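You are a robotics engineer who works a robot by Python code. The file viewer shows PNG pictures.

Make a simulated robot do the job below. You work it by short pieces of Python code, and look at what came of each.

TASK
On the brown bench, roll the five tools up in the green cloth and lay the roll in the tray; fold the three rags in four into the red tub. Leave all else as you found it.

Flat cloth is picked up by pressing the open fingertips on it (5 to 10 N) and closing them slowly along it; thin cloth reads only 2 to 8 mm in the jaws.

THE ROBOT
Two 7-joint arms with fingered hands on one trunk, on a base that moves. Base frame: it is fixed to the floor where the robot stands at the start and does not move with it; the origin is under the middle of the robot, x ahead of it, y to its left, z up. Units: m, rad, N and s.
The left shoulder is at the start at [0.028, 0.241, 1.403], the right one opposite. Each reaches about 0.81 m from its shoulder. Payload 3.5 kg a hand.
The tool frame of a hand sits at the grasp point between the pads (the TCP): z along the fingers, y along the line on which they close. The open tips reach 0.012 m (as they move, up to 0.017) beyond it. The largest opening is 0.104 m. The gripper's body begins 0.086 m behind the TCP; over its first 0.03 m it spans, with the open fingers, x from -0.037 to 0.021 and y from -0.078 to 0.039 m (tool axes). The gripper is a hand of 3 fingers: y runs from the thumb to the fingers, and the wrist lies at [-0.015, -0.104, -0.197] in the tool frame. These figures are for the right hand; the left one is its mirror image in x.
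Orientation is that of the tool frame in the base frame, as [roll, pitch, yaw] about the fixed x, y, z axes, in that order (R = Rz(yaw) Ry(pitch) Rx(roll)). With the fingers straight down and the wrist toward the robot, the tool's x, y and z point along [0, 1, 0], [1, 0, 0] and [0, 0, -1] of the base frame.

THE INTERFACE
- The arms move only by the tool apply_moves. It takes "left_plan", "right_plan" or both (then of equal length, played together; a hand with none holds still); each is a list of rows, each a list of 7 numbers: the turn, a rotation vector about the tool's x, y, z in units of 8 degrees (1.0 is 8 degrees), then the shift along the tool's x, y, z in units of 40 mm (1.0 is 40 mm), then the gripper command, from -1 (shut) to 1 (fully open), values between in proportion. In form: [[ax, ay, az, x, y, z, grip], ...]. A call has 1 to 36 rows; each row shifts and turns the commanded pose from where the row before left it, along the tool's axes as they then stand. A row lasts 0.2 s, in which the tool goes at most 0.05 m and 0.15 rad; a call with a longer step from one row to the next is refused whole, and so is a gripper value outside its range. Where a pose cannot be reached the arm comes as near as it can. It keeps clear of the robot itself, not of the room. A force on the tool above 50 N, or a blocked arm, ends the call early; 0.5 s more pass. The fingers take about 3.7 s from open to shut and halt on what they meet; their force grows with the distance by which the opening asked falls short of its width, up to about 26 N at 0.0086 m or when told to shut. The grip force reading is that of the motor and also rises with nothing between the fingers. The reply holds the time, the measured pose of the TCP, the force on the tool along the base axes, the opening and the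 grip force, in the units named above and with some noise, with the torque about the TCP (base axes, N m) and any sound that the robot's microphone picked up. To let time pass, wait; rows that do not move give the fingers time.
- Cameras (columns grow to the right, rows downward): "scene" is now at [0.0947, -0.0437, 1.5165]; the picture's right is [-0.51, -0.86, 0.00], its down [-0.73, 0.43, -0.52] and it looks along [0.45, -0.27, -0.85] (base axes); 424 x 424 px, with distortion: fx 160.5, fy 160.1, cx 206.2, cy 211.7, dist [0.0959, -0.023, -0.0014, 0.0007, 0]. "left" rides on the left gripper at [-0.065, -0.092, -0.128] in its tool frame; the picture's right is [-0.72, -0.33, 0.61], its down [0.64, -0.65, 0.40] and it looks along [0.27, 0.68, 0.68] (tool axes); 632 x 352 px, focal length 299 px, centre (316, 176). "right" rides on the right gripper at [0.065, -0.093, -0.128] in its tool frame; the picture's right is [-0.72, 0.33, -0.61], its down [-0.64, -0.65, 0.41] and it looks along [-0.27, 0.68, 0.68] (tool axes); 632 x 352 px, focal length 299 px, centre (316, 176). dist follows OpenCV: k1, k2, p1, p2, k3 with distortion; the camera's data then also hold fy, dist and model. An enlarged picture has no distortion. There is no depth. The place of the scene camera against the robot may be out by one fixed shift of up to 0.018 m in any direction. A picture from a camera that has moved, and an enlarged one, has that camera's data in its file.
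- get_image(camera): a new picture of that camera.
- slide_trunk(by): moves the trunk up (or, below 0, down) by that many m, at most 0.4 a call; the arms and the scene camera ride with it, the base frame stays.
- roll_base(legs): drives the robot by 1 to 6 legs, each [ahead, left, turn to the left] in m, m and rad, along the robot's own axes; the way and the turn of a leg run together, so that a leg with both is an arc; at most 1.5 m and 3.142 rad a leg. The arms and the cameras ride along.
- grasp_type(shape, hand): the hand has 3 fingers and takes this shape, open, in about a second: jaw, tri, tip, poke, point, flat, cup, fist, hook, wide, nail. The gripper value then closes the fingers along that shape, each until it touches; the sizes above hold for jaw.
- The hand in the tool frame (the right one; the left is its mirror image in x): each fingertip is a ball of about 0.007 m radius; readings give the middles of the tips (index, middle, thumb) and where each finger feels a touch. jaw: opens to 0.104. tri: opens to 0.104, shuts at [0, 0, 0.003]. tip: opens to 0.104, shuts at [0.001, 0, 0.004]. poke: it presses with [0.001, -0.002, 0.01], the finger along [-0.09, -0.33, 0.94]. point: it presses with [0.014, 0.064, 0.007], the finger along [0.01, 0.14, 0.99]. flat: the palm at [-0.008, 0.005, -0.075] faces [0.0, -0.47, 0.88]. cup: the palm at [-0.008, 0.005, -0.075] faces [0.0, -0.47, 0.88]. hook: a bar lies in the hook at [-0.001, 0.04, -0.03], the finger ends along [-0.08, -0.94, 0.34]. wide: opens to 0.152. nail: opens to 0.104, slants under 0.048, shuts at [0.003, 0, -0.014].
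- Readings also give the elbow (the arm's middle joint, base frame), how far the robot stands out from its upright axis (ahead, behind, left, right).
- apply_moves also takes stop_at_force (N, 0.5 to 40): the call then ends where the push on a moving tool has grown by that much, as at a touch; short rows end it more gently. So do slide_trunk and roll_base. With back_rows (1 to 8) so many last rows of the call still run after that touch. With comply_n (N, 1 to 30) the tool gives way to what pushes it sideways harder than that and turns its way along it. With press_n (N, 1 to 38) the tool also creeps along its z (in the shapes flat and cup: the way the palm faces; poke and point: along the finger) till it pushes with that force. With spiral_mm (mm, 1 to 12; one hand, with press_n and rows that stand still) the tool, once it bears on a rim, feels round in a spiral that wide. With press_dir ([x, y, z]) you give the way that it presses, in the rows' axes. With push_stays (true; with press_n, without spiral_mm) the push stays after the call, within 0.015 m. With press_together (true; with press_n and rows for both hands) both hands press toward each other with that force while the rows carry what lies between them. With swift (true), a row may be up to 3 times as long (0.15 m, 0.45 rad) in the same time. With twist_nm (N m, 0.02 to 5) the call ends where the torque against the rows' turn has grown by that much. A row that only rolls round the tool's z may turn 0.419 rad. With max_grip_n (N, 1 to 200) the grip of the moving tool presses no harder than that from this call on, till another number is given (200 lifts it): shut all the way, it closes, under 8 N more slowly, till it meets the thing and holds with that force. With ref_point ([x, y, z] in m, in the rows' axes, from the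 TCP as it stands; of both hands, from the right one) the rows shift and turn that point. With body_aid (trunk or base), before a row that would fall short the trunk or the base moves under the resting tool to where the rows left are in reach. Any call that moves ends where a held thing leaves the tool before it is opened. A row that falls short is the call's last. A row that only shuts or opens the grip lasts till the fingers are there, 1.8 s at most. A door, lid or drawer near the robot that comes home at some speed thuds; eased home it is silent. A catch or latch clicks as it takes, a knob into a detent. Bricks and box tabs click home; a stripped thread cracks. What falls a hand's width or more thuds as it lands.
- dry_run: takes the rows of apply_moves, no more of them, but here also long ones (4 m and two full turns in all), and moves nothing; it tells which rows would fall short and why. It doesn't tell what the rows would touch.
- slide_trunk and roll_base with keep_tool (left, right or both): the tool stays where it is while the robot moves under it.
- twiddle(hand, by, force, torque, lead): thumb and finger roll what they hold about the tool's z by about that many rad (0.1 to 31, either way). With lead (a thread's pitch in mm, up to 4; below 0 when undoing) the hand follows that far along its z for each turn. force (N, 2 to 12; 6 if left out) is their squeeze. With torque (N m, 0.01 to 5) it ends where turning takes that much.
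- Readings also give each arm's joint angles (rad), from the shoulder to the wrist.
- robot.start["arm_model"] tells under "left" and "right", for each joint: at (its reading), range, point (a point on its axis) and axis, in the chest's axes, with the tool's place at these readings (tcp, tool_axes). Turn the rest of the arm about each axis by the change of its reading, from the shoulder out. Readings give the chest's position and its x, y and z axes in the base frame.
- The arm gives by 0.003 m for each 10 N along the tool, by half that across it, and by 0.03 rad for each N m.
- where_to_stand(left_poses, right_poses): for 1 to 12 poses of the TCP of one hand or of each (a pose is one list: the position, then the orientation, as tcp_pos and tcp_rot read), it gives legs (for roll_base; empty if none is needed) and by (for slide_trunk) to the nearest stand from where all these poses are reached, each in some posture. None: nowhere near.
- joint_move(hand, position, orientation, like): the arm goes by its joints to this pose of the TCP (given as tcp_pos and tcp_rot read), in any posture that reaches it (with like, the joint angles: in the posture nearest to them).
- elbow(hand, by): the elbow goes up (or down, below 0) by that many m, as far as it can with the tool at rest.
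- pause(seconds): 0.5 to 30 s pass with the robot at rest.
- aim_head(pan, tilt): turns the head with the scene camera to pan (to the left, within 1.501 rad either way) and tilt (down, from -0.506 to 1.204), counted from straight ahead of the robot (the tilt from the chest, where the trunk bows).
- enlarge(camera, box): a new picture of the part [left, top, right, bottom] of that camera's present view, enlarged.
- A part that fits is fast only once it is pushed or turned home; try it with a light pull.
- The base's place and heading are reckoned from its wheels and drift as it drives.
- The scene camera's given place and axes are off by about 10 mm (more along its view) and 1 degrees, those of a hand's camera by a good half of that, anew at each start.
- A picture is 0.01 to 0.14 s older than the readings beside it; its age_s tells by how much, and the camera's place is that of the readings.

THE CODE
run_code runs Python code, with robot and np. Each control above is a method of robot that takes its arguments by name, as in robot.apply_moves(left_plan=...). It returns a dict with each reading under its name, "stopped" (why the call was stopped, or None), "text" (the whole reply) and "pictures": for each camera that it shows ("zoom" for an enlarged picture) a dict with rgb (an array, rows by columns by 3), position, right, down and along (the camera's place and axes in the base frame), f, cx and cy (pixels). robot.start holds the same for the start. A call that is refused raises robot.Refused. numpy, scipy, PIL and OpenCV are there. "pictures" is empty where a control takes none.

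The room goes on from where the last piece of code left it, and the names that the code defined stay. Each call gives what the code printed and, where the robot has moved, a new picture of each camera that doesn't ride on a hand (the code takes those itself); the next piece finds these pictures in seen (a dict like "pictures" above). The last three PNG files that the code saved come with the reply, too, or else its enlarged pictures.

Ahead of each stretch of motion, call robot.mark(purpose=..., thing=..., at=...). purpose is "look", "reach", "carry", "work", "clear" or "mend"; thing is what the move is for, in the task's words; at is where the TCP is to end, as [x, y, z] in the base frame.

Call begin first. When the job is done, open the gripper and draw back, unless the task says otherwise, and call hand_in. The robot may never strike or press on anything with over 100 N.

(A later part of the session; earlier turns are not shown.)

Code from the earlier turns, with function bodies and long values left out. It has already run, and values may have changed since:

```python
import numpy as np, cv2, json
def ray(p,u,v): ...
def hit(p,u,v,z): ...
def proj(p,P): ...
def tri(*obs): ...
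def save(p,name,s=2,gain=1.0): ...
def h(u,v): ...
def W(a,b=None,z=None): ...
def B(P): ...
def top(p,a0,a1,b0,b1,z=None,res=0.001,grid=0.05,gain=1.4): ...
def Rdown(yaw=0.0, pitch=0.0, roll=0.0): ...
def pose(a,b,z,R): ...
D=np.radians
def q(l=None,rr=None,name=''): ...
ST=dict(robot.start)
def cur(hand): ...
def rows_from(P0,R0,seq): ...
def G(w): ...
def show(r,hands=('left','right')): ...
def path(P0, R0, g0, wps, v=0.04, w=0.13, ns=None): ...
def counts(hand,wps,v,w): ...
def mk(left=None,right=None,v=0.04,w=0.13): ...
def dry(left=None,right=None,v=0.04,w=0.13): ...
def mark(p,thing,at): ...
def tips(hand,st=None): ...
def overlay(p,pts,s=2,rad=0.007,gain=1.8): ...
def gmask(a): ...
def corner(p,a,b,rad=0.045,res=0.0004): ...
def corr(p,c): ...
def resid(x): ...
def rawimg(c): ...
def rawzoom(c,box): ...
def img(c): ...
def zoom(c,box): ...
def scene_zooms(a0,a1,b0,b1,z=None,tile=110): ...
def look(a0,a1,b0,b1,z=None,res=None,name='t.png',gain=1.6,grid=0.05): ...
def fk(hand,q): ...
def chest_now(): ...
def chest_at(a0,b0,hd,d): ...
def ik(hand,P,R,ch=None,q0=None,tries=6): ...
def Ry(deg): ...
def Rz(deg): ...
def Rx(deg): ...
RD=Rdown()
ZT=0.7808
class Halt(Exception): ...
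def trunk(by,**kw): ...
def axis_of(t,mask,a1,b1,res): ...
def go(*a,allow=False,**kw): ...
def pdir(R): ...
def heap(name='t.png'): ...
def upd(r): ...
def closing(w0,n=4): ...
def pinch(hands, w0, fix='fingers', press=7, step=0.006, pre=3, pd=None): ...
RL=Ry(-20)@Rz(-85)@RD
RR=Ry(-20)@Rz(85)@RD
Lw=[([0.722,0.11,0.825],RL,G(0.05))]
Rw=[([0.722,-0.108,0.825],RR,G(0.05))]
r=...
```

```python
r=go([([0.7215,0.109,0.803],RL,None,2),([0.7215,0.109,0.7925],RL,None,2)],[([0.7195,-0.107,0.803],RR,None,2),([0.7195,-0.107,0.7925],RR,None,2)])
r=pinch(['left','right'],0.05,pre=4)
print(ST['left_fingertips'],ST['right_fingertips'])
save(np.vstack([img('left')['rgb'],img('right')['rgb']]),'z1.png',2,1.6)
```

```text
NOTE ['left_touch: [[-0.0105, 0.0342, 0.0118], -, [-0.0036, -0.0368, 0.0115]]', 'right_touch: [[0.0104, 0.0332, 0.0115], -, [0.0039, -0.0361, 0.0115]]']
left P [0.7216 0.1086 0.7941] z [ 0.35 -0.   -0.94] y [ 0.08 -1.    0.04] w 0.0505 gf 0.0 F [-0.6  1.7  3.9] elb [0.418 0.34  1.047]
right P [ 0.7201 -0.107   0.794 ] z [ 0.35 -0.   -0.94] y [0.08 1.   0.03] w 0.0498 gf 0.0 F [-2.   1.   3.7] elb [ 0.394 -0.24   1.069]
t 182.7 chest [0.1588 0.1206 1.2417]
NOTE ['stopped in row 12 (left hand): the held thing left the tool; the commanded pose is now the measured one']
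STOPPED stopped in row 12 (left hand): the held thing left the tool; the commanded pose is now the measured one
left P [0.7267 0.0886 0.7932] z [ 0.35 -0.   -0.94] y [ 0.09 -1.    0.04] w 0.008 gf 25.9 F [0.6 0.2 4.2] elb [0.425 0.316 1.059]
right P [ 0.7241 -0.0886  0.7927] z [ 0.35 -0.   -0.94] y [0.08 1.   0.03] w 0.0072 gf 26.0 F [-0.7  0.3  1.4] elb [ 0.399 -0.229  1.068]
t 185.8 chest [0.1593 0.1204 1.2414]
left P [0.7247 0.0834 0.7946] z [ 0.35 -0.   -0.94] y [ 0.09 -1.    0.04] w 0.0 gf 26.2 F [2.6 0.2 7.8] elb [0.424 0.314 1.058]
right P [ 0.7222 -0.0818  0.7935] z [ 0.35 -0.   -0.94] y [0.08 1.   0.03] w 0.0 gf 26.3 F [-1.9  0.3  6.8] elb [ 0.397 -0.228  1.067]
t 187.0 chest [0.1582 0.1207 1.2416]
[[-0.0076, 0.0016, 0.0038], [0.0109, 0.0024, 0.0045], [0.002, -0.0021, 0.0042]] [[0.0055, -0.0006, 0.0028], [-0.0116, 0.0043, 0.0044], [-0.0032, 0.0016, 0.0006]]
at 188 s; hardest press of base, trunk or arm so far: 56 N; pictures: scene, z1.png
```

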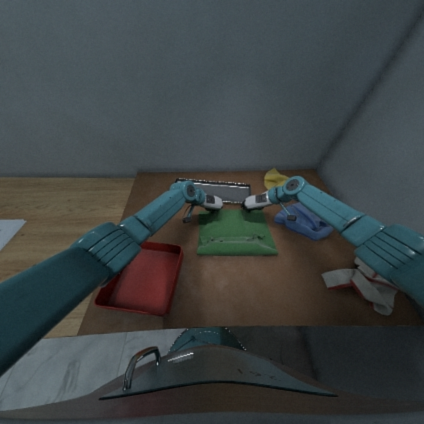

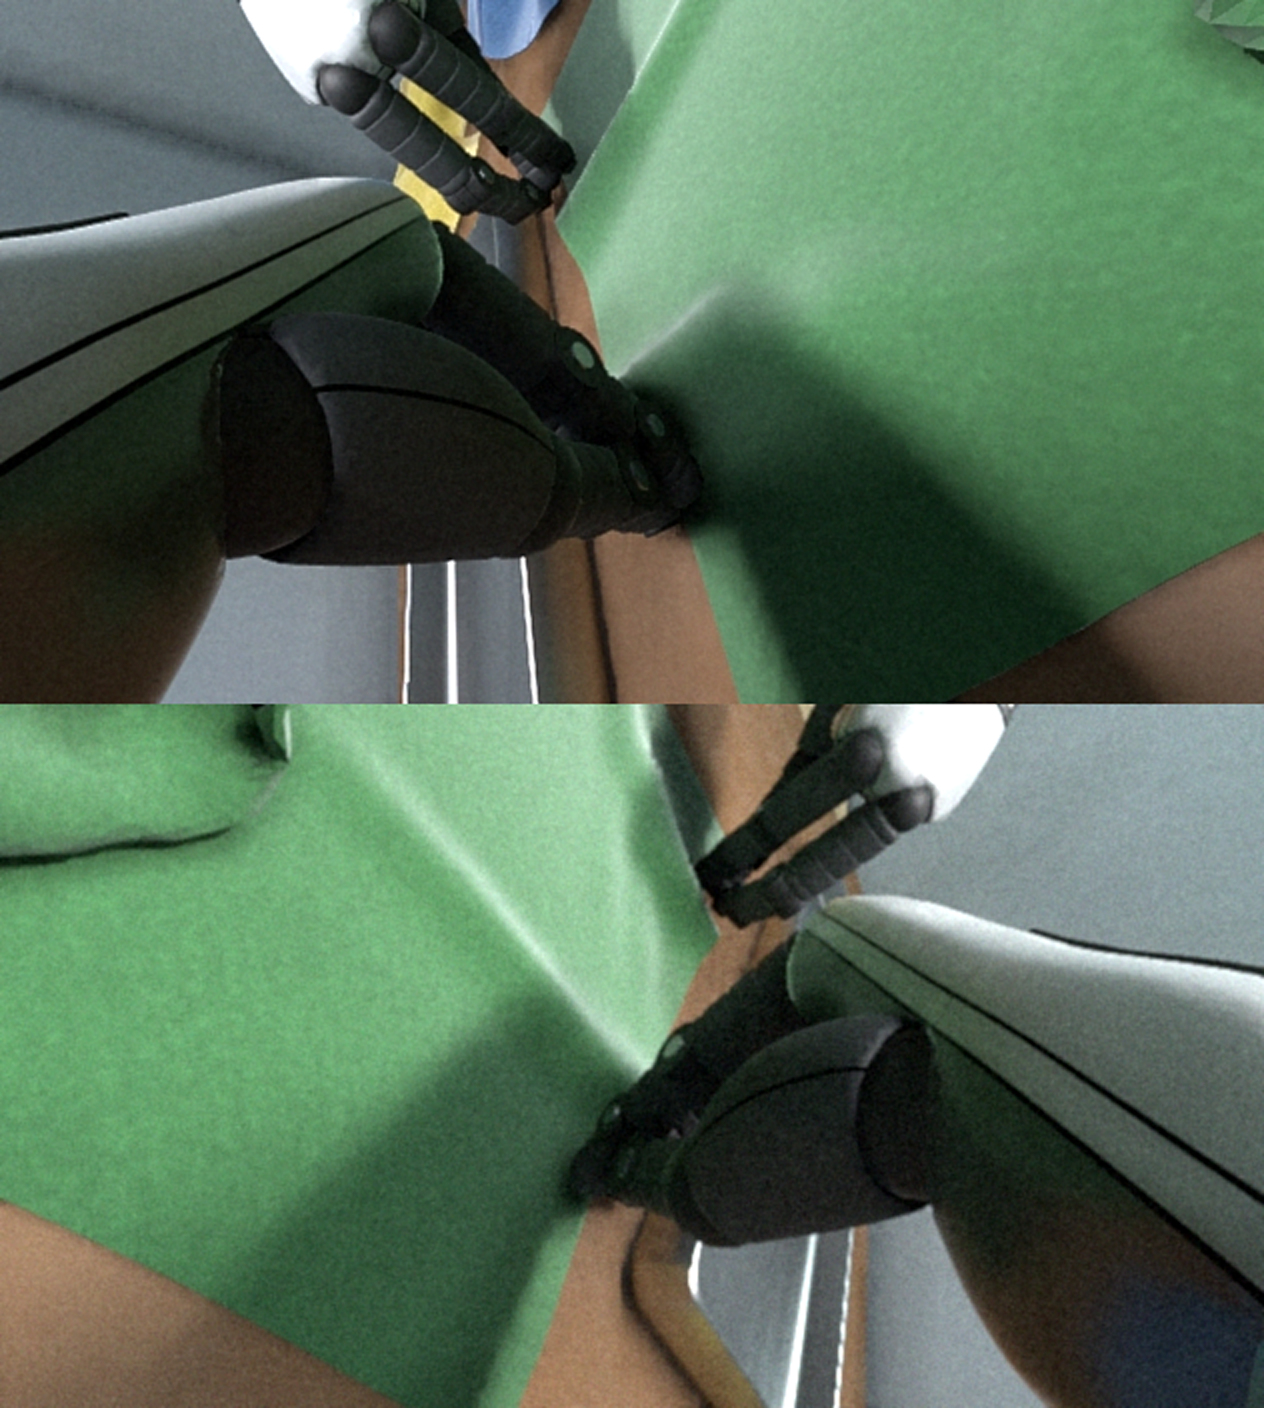

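```python
RL=Rz(-82)@RD; RR=Rz(82)@RD
mark('mend','green cloth',[0.712,0.107,0.83])
r=go([([0.722,0.088,0.812],None,G(0.01),2),([0.705,0.105,0.90],Ry(-10)@RL,G(0.058),5)],[([0.72,-0.086,0.812],None,G(0.01),2),([0.705,-0.103,0.90],Ry(-10)@RR,G(0.058),5)])
r=trunk(-0.075)
Lw=[([0.710,0.105,0.818],RL,None)]; Rw=[([0.708,-0.103,0.818],RR,None)]
if dry(Lw+[([0.716,0.105,0.79],RL,None),([0.72,0.075,0.79],RL,None)],Rw+[([0.714,-0.103,0.79],RR,None),([0.718,-0.075,0.79],RR,None)]):
    r=go(Lw,Rw)
pl,pr=img('left'),img('right')
save(np.vstack([top(p,0.62,0.78,-0.18,0.18,z=ZT+0.001,res=0.0004,grid=0.02,gain=1.4) for p in(pl,pr,scene_zooms(0.62,0.78,-0.18,0.18))]),'t.png',1)
print([B(t) for t in tips('left')],[B(t) for t in tips('right')])
```

```text
left P [0.7038 0.1061 0.8959] z [ 0.17  0.   -0.98] y [ 0.13 -0.99  0.02] w 0.057 gf 0.0 F [-0.1 -0.   0.4] elb [0.439 0.369 1.075]
right P [ 0.7061 -0.104   0.8967] z [ 0.18 -0.   -0.98] y [0.13 0.99 0.02] w 0.0562 gf 0.0 F [-1.2  0.2  0. ] elb [ 0.4   -0.273  1.11 ]
t 189.7 chest [0.1594 0.1206 1.2417]
left P [0.7038 0.1058 0.8214] z [ 0.17  0.   -0.98] y [ 0.13 -0.99  0.02] w 0.0574 gf 0.1 F [0.5 0.4 0. ] elb [0.443 0.37  0.975]
right P [ 0.7057 -0.1033  0.8221] z [ 0.18 -0.   -0.98] y [0.14 0.99 0.02] w 0.0566 gf 0.1 F [-0.5  0.4  0.2] elb [ 0.398 -0.267  0.994]
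t 191.2 chest [0.1808 0.12   1.1672]
n 4 every row is in reach
left P [0.7094 0.1053 0.8175] z [-0.  0. -1.] y [ 0.14 -0.99 -0.  ] w 0.0574 gf 0.0 F [ 0.1 -0.2  0.7] elb [0.463 0.343 1.004]
right P [ 0.7076 -0.1033  0.8172] z [ 0.    0.01 -1.  ] y [0.14 0.99 0.01] w 0.0566 gf 0.0 F [-0.2  0.2  0.6] elb [ 0.43  -0.24   1.014]
t 192.1 chest [0.1809 0.1199 1.167 ]
[array([0.7082, 0.0687, 0.814 ]), array([0.7256, 0.0713, 0.8125]), array([0.7033, 0.1416, 0.8147])] [array([ 0.7062, -0.0674,  0.8136]), array([ 0.7237, -0.0688,  0.8127]), array([ 0.702 , -0.1395,  0.8138])]
at 192 s; hardest press of base, trunk or arm so far: 56 N; pictures: scene, t.png
```

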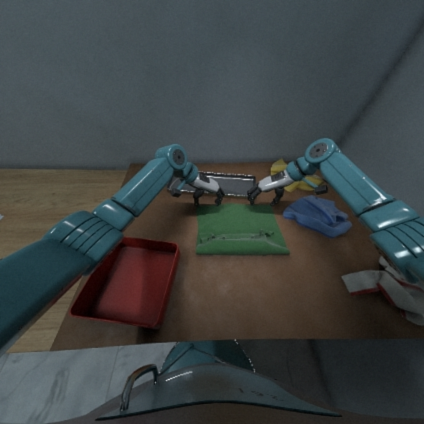

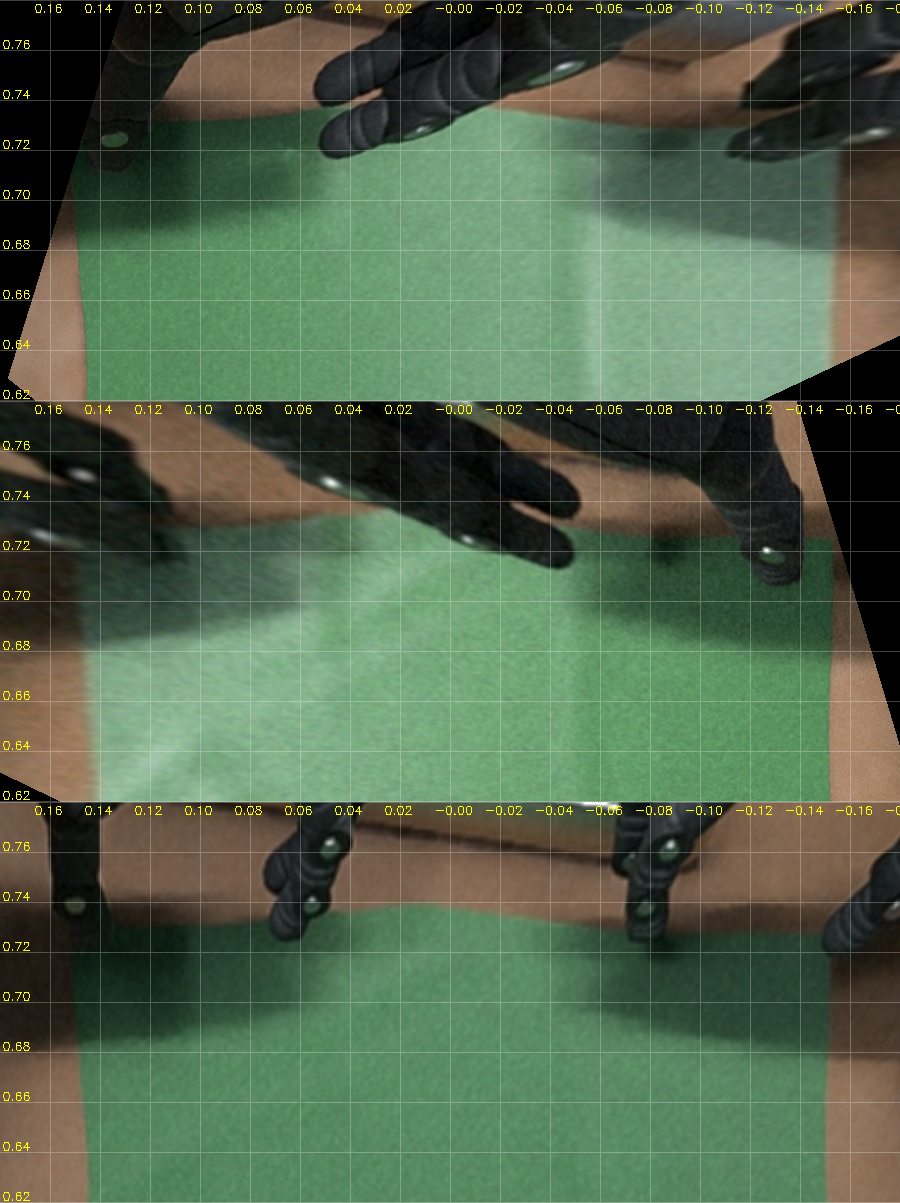

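```python
mark('reach','green cloth',[0.711,0.102,0.793])
r=go([([0.711,0.102,0.803],RL,None,1),([0.711,0.102,0.793],RL,None,2)],[([0.707,-0.102,0.803],RR,None,1),([0.707,-0.102,0.793],RR,None,2)])
r=pinch(['left','right'],0.057)
print(ST['left_fingertips'],ST['right_fingertips'])
save(np.vstack([img('left')['rgb'],img('right')['rgb']]),'z1.png',2,1.6)
```

```text
left P [0.7114 0.1014 0.7933] z [-0. -0. -1.] y [ 0.14 -0.99  0.  ] w 0.057 gf 0.1 F [0.3 0.5 1.4] elb [0.462 0.333 1.003]
right P [ 0.7074 -0.1018  0.7934] z [-0.01 -0.   -1.  ] y [ 0.14  0.99 -0.  ] w 0.0566 gf 0.1 F [-0.3  0.4  1. ] elb [ 0.43  -0.231  1.009]
t 193.1 chest [0.181 0.12  1.167]
NOTE ['left_touch: [[-0.0066, 0.0109, 0.0108], -, -]', 'right_touch: [[0.0046, 0.0075, 0.0107], -, -]']
left P [0.7142 0.0728 0.792 ] z [-0.   -0.01 -1.  ] y [ 0.14 -0.99  0.01] w 0.0072 gf 26.0 F [-0.9  1.5  7.9] elb [0.467 0.303 1.02 ]
right P [ 0.7098 -0.0729  0.7911] z [-0.01 -0.   -1.  ] y [ 0.14  0.99 -0.  ] w 0.0068 gf 25.9 F [-3.3 -1.   8.6] elb [ 0.436 -0.215  1.007]
t 196.7 chest [0.1793 0.1202 1.1672]
[[-0.0025, 0.011, 0.0025], [0.0116, 0.0068, 0.001], [-0.0002, -0.0004, 0.0001]] [[0.0019, 0.0078, 0.0021], [-0.0109, 0.0068, 0.0024], [-0.0018, -0.0023, -0.0002]]
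at 197 s; hardest press of base, trunk or arm so far: 56 N; pictures: scene, z1.png
```

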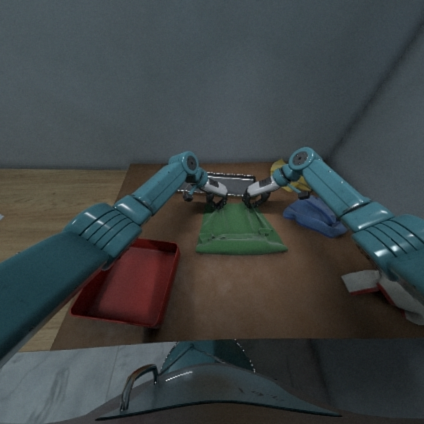

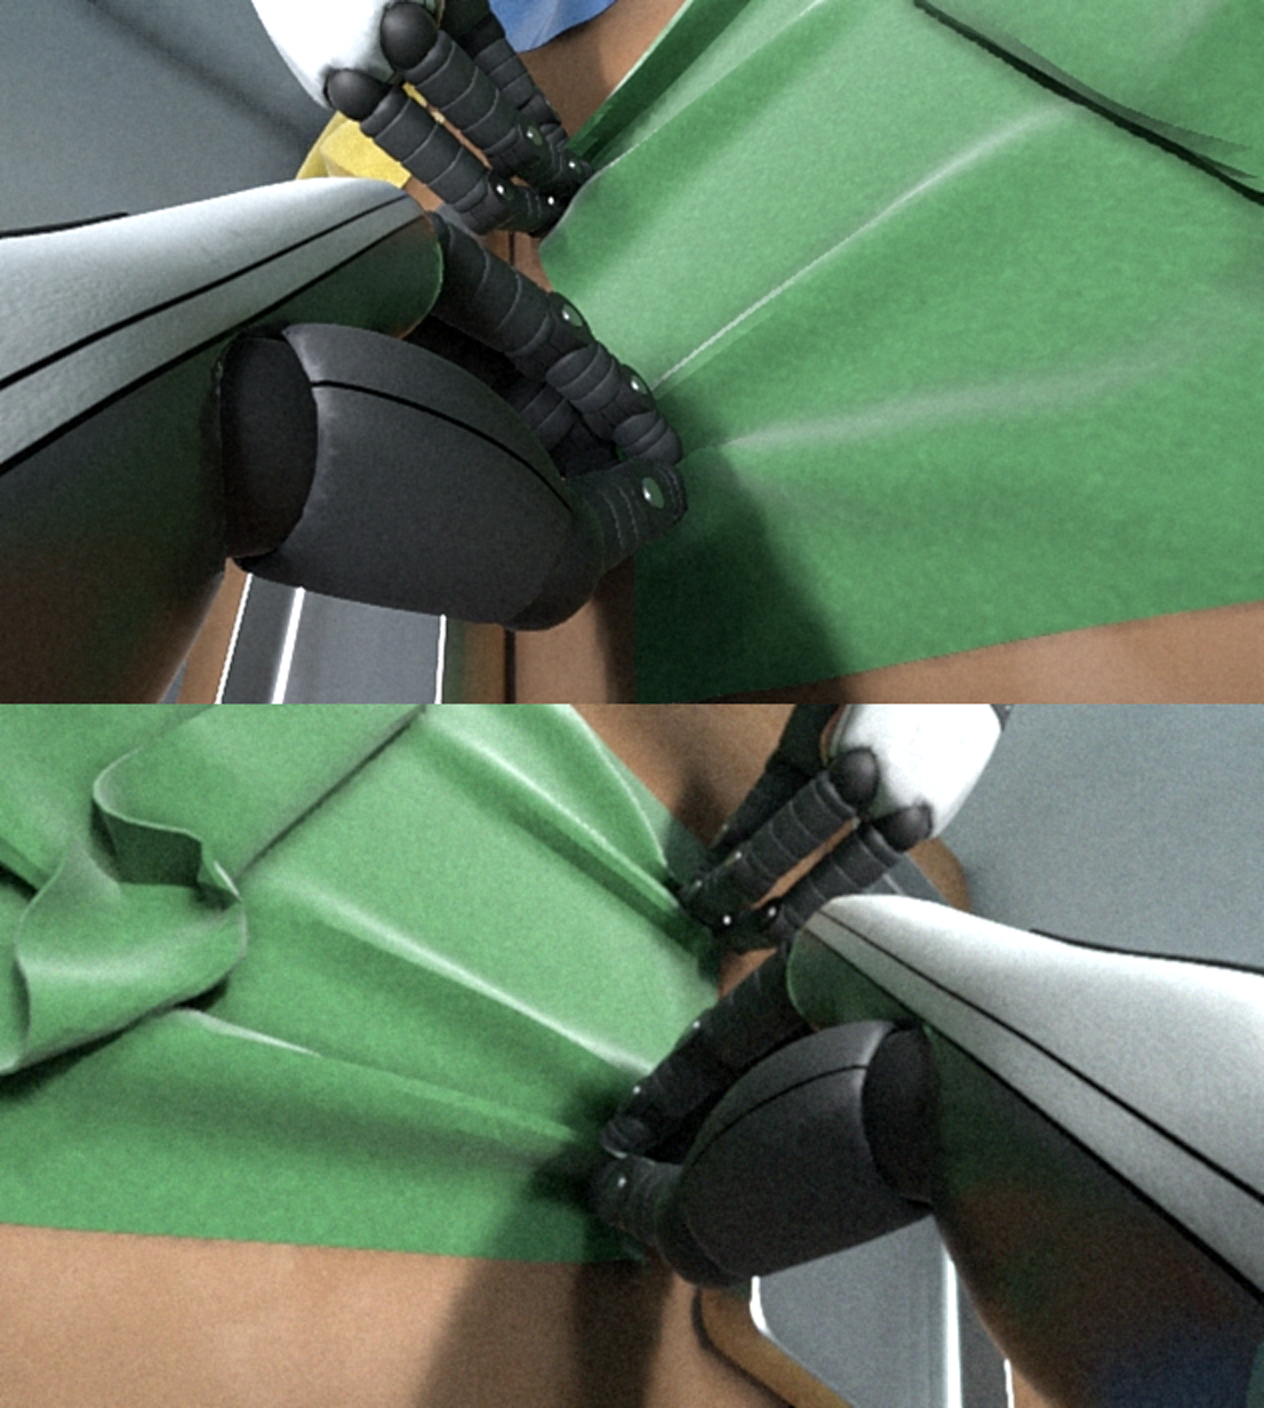

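```python
mark('work','green cloth',[0.45,0.076,0.81])
r=go([([0.70,0.074,0.812],RL,None,2),([0.665,0.075,0.822],RL,None,2)],[([0.697,-0.074,0.812],RR,None,2),([0.665,-0.075,0.822],RR,None,2)],allow=True)
save(np.vstack([img('left')['rgb'],img('right')['rgb']]),'z1.png',2,1.4)
```

```text
left P [0.6664 0.0757 0.8177] z [ 0.  0. -1.] y [ 0.14 -0.99 -0.  ] w 0.0038 gf 26.0 F [ 0.9 -0.1  0.3] elb [0.45  0.355 0.982]
right P [ 0.666  -0.0751  0.819 ] z [ 0. -0. -1.] y [ 0.15  0.99 -0.  ] w 0.0061 gf 25.8 F [-0.5  0.1  0.2] elb [ 0.398 -0.26   0.987]
t 198.4 chest [0.1815 0.12   1.1665]
at 199 s; hardest press of base, trunk or arm so far: 56 N; pictures: scene, z1.png
```

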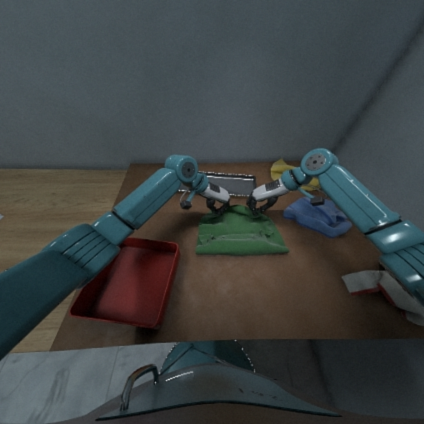

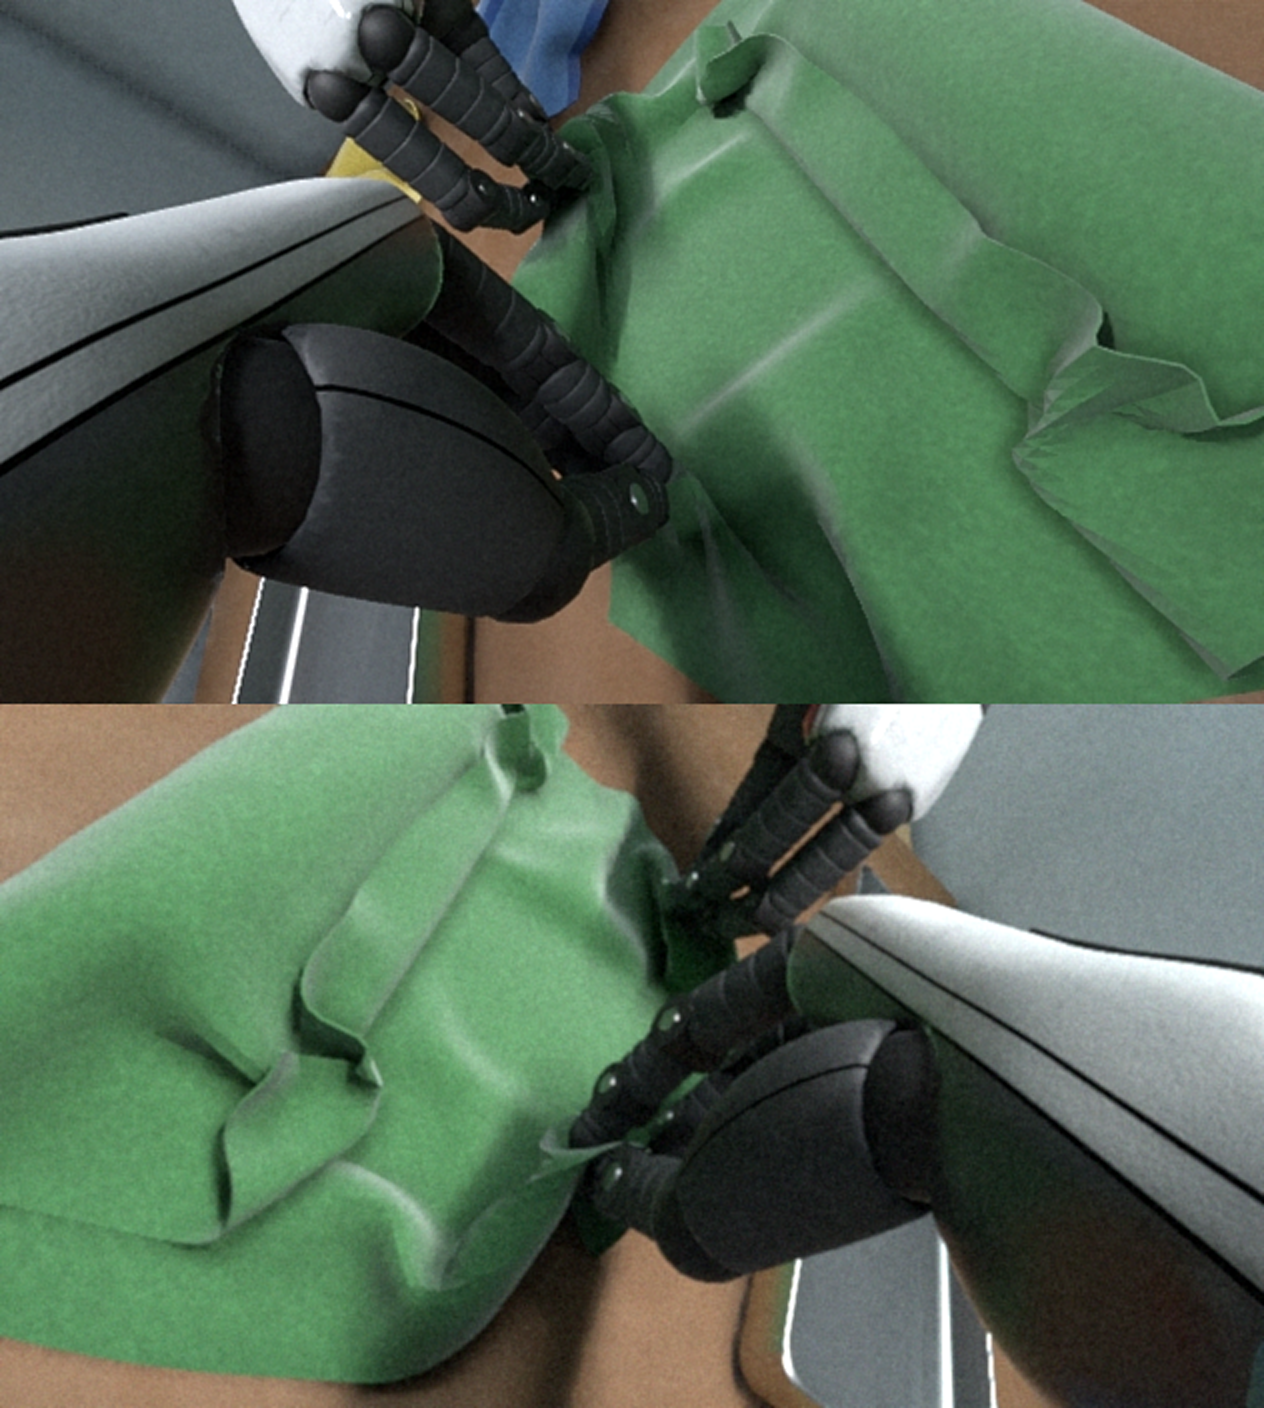

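```python
r=go([([0.635,0.076,0.818],RL,None,2)],[([0.635,-0.076,0.818],RR,None,2)])
r=trunk(0.075)
Lw=[([0.58,0.078,0.895],RL,None),([0.53,0.079,0.872],RL,None,2),([0.49,0.08,0.838],RL,None,3),([0.46,0.08,0.825],RL,None,2)]
Rw=[([0.58,-0.078,0.895],RR,None),([0.53,-0.079,0.872],RR,None,2),([0.49,-0.08,0.838],RR,None,3),([0.46,-0.08,0.825],RR,None,2)]
if dry(Lw,Rw):
  r=go(Lw,Rw,allow=True)
  save(np.vstack([img('left')['rgb'],img('right')['rgb']]),'z1.png',2,1.4)
  ps=look(0.36,0.72,-0.2,0.2,z=ZT+0.001,res=0.0005)
```

```text
left P [0.6349 0.0758 0.8179] z [-0.  0. -1.] y [ 0.14 -0.99 -0.  ] w 0.0038 gf 26.1 F [1.  0.  0.6] elb [0.437 0.37  0.965]
right P [ 0.6352 -0.0763  0.8177] z [-0. -0. -1.] y [ 0.14  0.99 -0.  ] w 0.0034 gf 26.1 F [ 0.2  0.2 -0.1] elb [ 0.376 -0.277  0.978]
t 202.2 chest [0.1812 0.1198 1.1665]
left P [0.635  0.0759 0.8922] z [-0.  0. -1.] y [ 0.14 -0.99 -0.  ] w 0.0038 gf 25.5 F [0.7 0.3 0.7] elb [0.421 0.354 1.049]
right P [ 0.6358 -0.0763  0.8912] z [ 0. -0. -1.] y [ 0.14  0.99 -0.  ] w 0.0034 gf 25.8 F [-0.6  0.4  0.9] elb [ 0.369 -0.258  1.053]
t 203.9 chest [0.1599 0.1205 1.2418]
n 9 every row is in reach
left P [0.4593 0.0792 0.8252] z [ 0. -0. -1.] y [ 0.14 -0.99  0.  ] w 0.0038 gf 26.6 F [0.6 0.4 0.5] elb [0.311 0.417 0.97 ]
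right P [ 0.4593 -0.0791  0.8271] z [-0.01 -0.   -1.  ] y [ 0.15  0.99 -0.  ] w 0.0034 gf 26.3 F [0.3 0.3 0.3] elb [ 0.22  -0.329  1.025]
t 206.5 chest [0.1596 0.1206 1.2419]
t.png res 0.0005 a1 0.72 b1 0.2
at 208 s; hardest press of base, trunk or arm so far: 56 N; pictures: scene, z1.png, t.png
```

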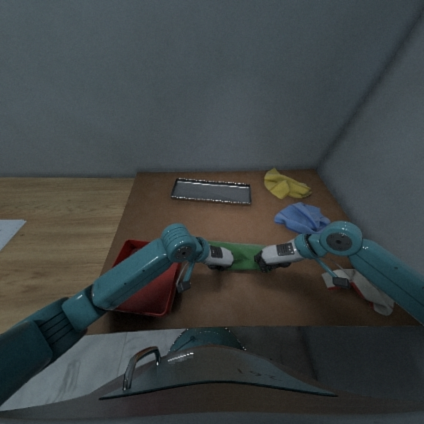

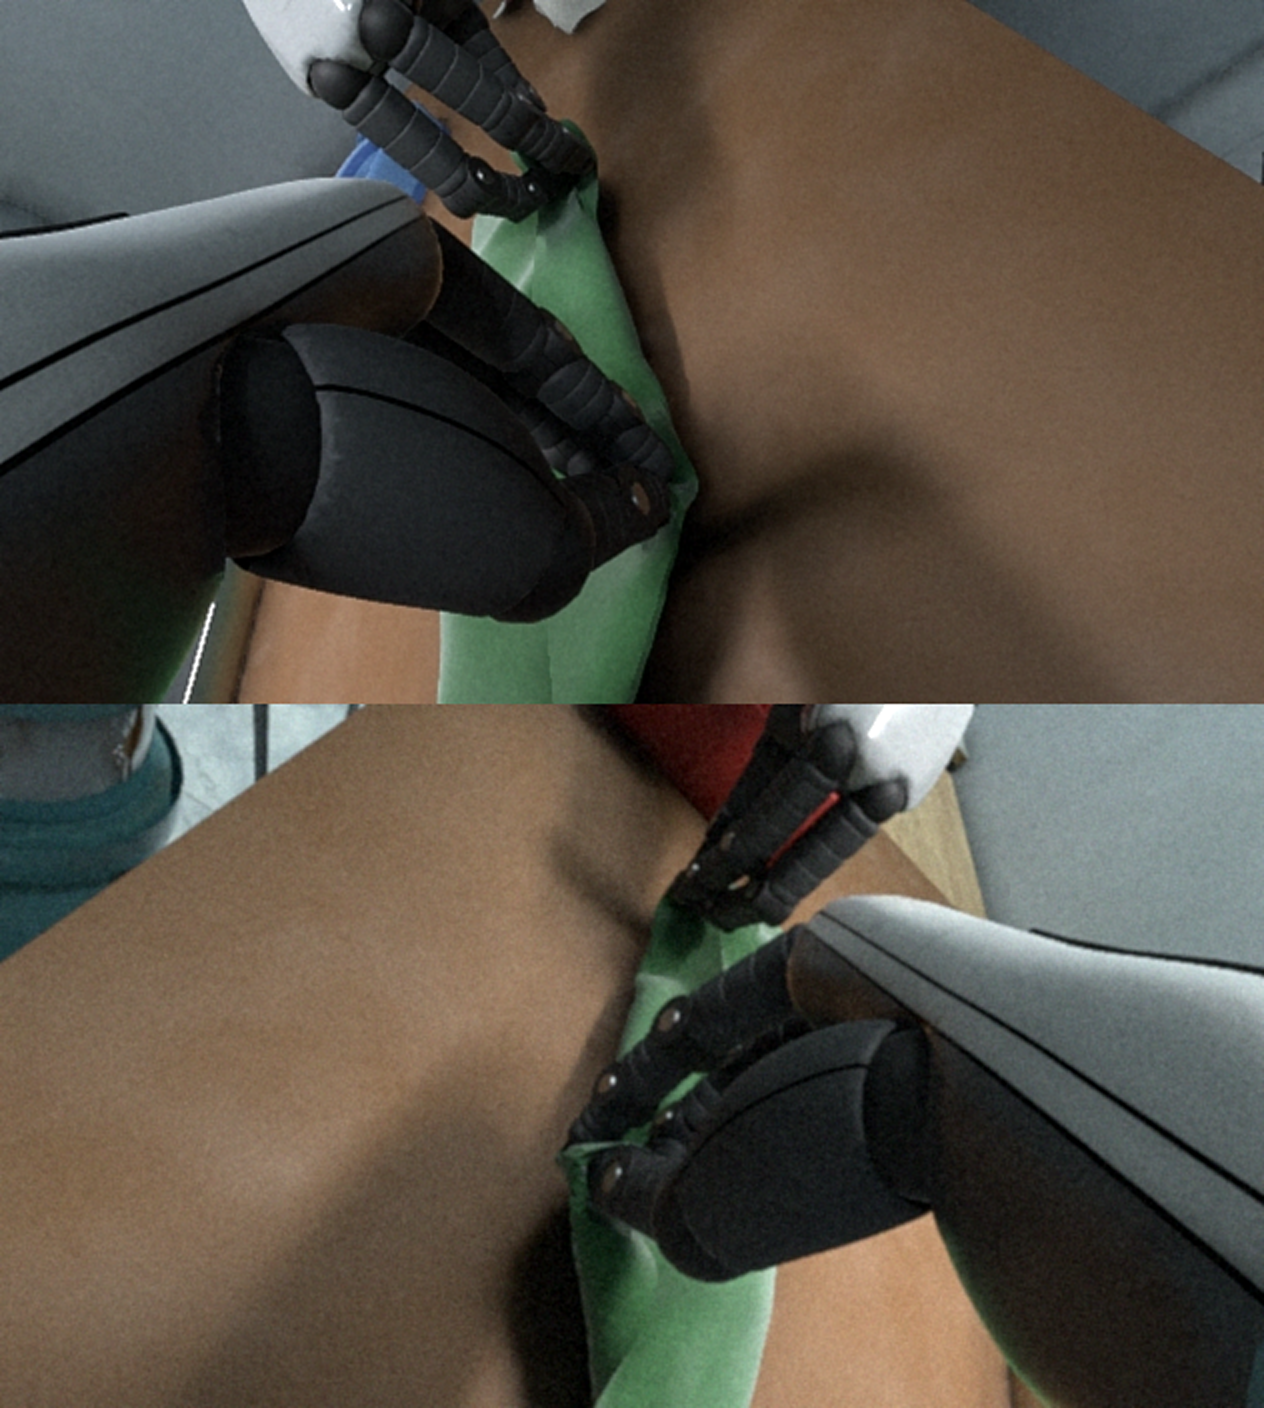

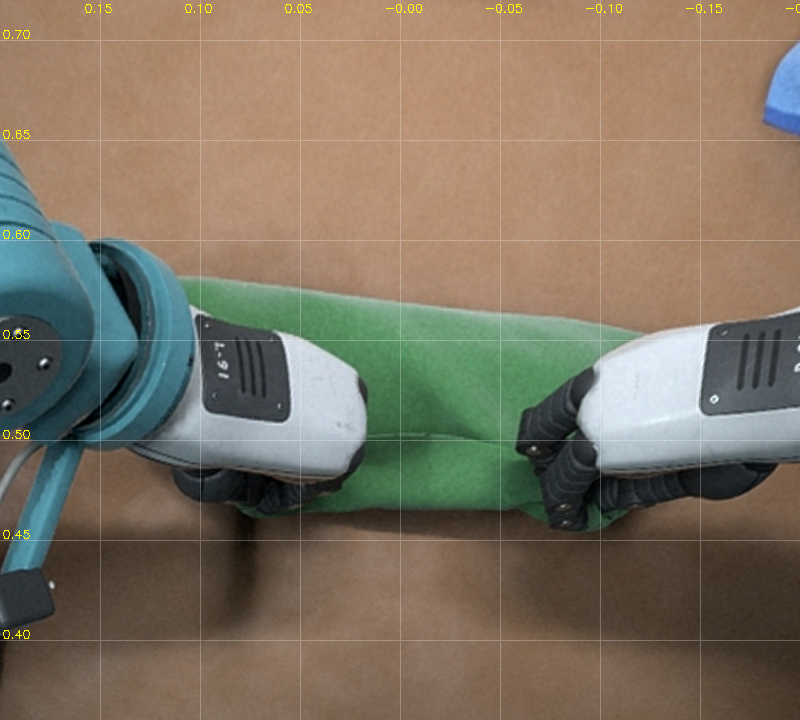

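```python
mark('work','green cloth',[0.41,0.083,0.80])
Lw=[([0.425,0.082,0.812],RL,None,3),([0.400,0.084,0.802],RL,None,3)]
Rw=[([0.437,-0.082,0.812],RR,None,3),([0.420,-0.084,0.802],RR,None,3)]
if dry(Lw,Rw):
  r=go(Lw,Rw,allow=True)
  save(np.vstack([img('left')['rgb'],img('right')['rgb']]),'z1.png',2,1.4)
  ps=look(0.33,0.66,-0.2,0.2,z=ZT+0.001,res=0.0005)
```

```text
n 6 every row is in reach
left P [0.3999 0.084  0.8034] z [-0. -0. -1.] y [ 0.14 -0.99  0.  ] w 0.0038 gf 26.0 F [ 0.6 -1.9  0.4] elb [0.27  0.434 0.958]
right P [ 0.4201 -0.0838  0.8019] z [-0.  0. -1.] y [0.13 0.99 0.  ] w 0.0034 gf 25.9 F [-0.3  2.4 -0.5] elb [ 0.187 -0.339  1.031]
t 210.0 chest [0.1592 0.1205 1.2419]
t.png res 0.0005 a1 0.66 b1 0.2
at 210 s; hardest press of base, trunk or arm so far: 56 N; pictures: scene, z1.png, t.png
```

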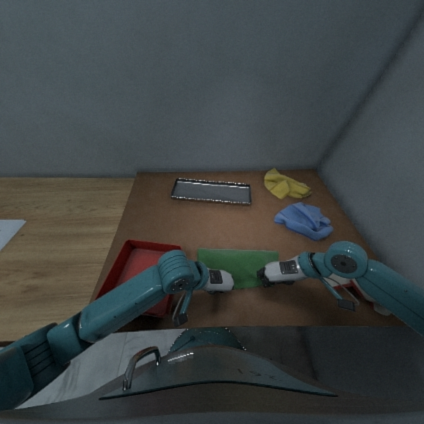

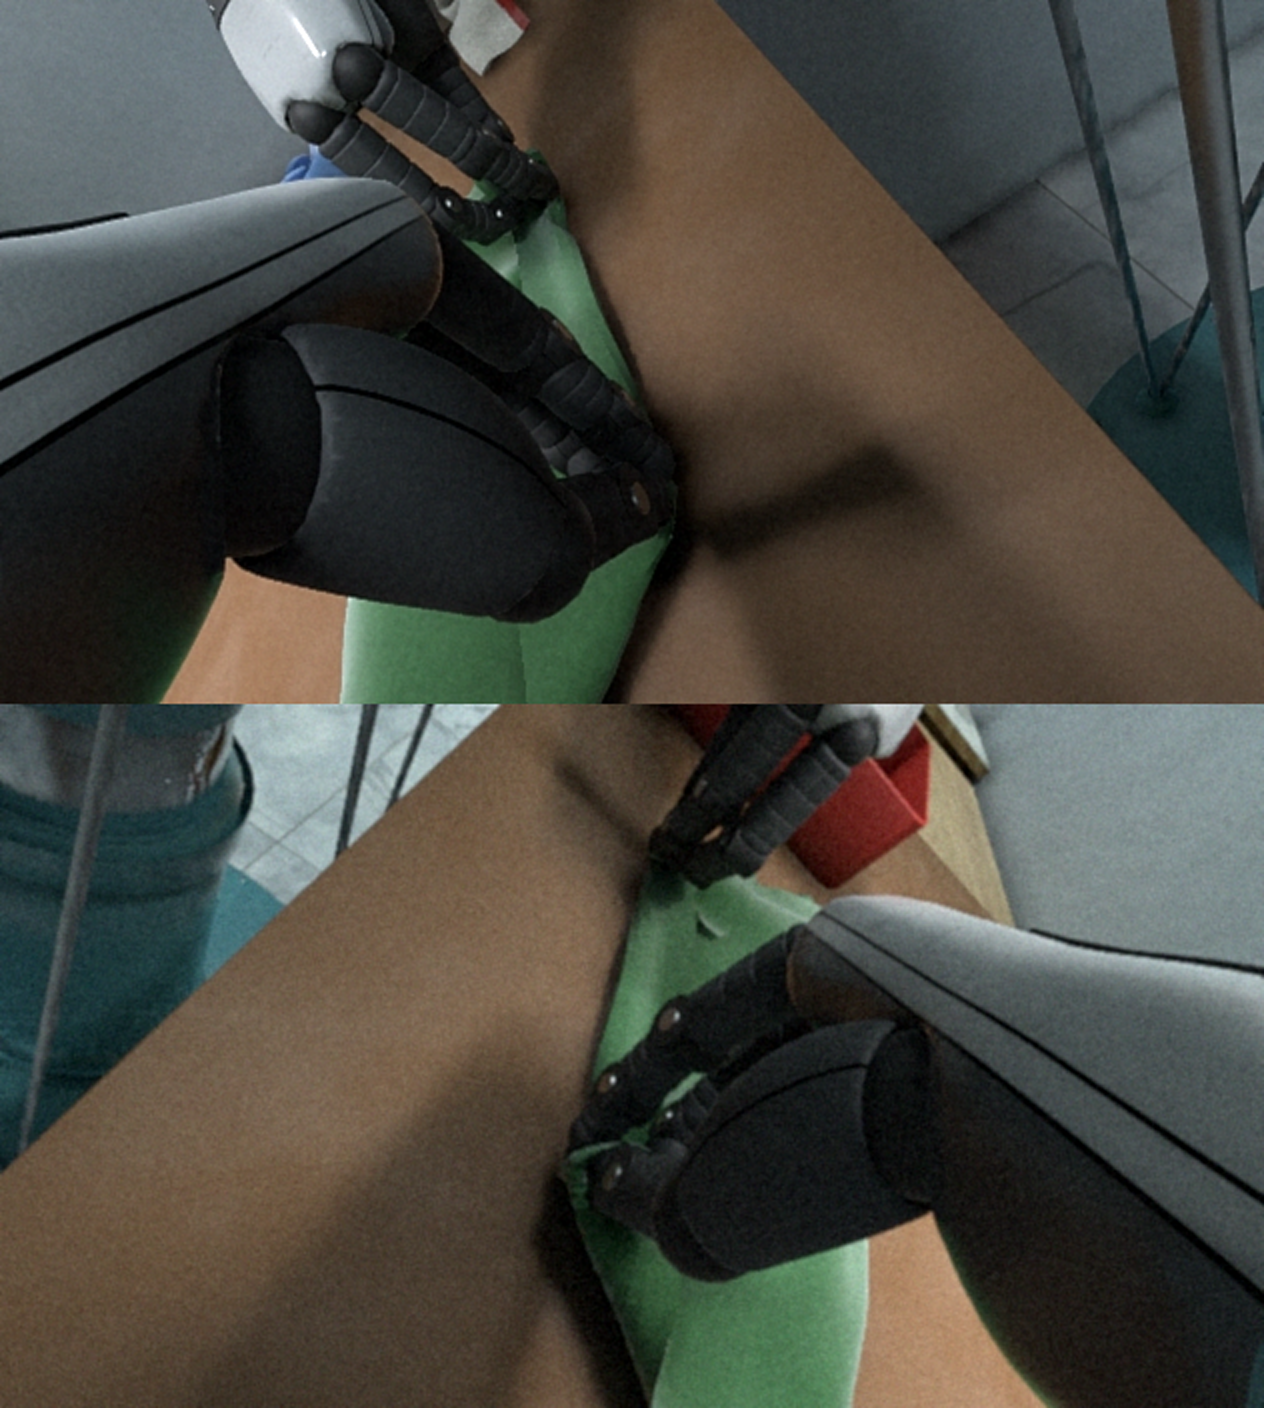

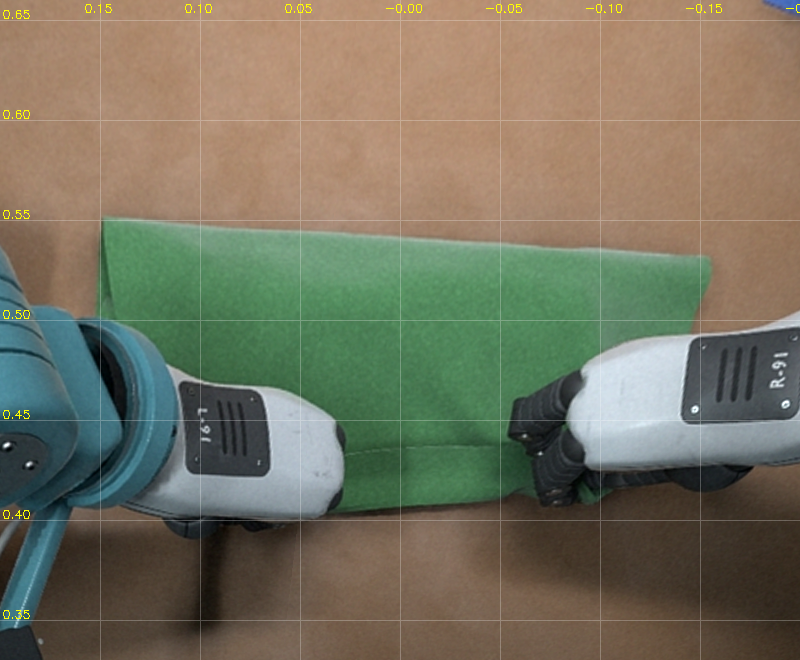

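```python
mark('clear','green cloth',[0.43,0.16,0.88])
Lw=[([0.399,0.090,0.803],RL,G(0.015),2),([0.397,0.104,0.806],RL,G(0.045),3),([0.40,0.115,0.85],Rz(-70)@RD,G(0.06),2),([0.45,0.17,0.90],Rz(-40)@RD,None)]
Rw=[([0.419,-0.090,0.803],RR,G(0.015),2),([0.417,-0.104,0.806],RR,G(0.045),3),([0.42,-0.115,0.85],Rz(70)@RD,G(0.06),2),([0.46,-0.15,0.89],Rz(35)@RD,G(0.09))]
if dry(Lw,Rw):
  r=go(Lw,Rw,allow=True)
  save(np.vstack([img('left')['rgb'],img('right')['rgb']]),'z1.png',2,1.4)
  ps=look(0.33,0.66,-0.2,0.2,z=ZT+0.001,res=0.0005)
```

```text
n 12 every row is in reach
left P [0.4505 0.1698 0.8997] z [-0. -0. -1.] y [ 0.77 -0.64 -0.  ] w 0.0578 gf 0.0 F [-0.3 -0.3  0.4] elb [0.244 0.448 0.956]
right P [ 0.4596 -0.1499  0.8903] z [ 0.  0. -1.] y [0.82 0.57 0.01] w 0.0916 gf 0.1 F [-0.6  0.1 -0.2] elb [ 0.139 -0.359  1.056]
t 213.0 chest [0.1594 0.1204 1.2416]
t.png res 0.0005 a1 0.66 b1 0.2
at 213 s; hardest press of base, trunk or arm so far: 56 N; pictures: scene, z1.png, t.png
```

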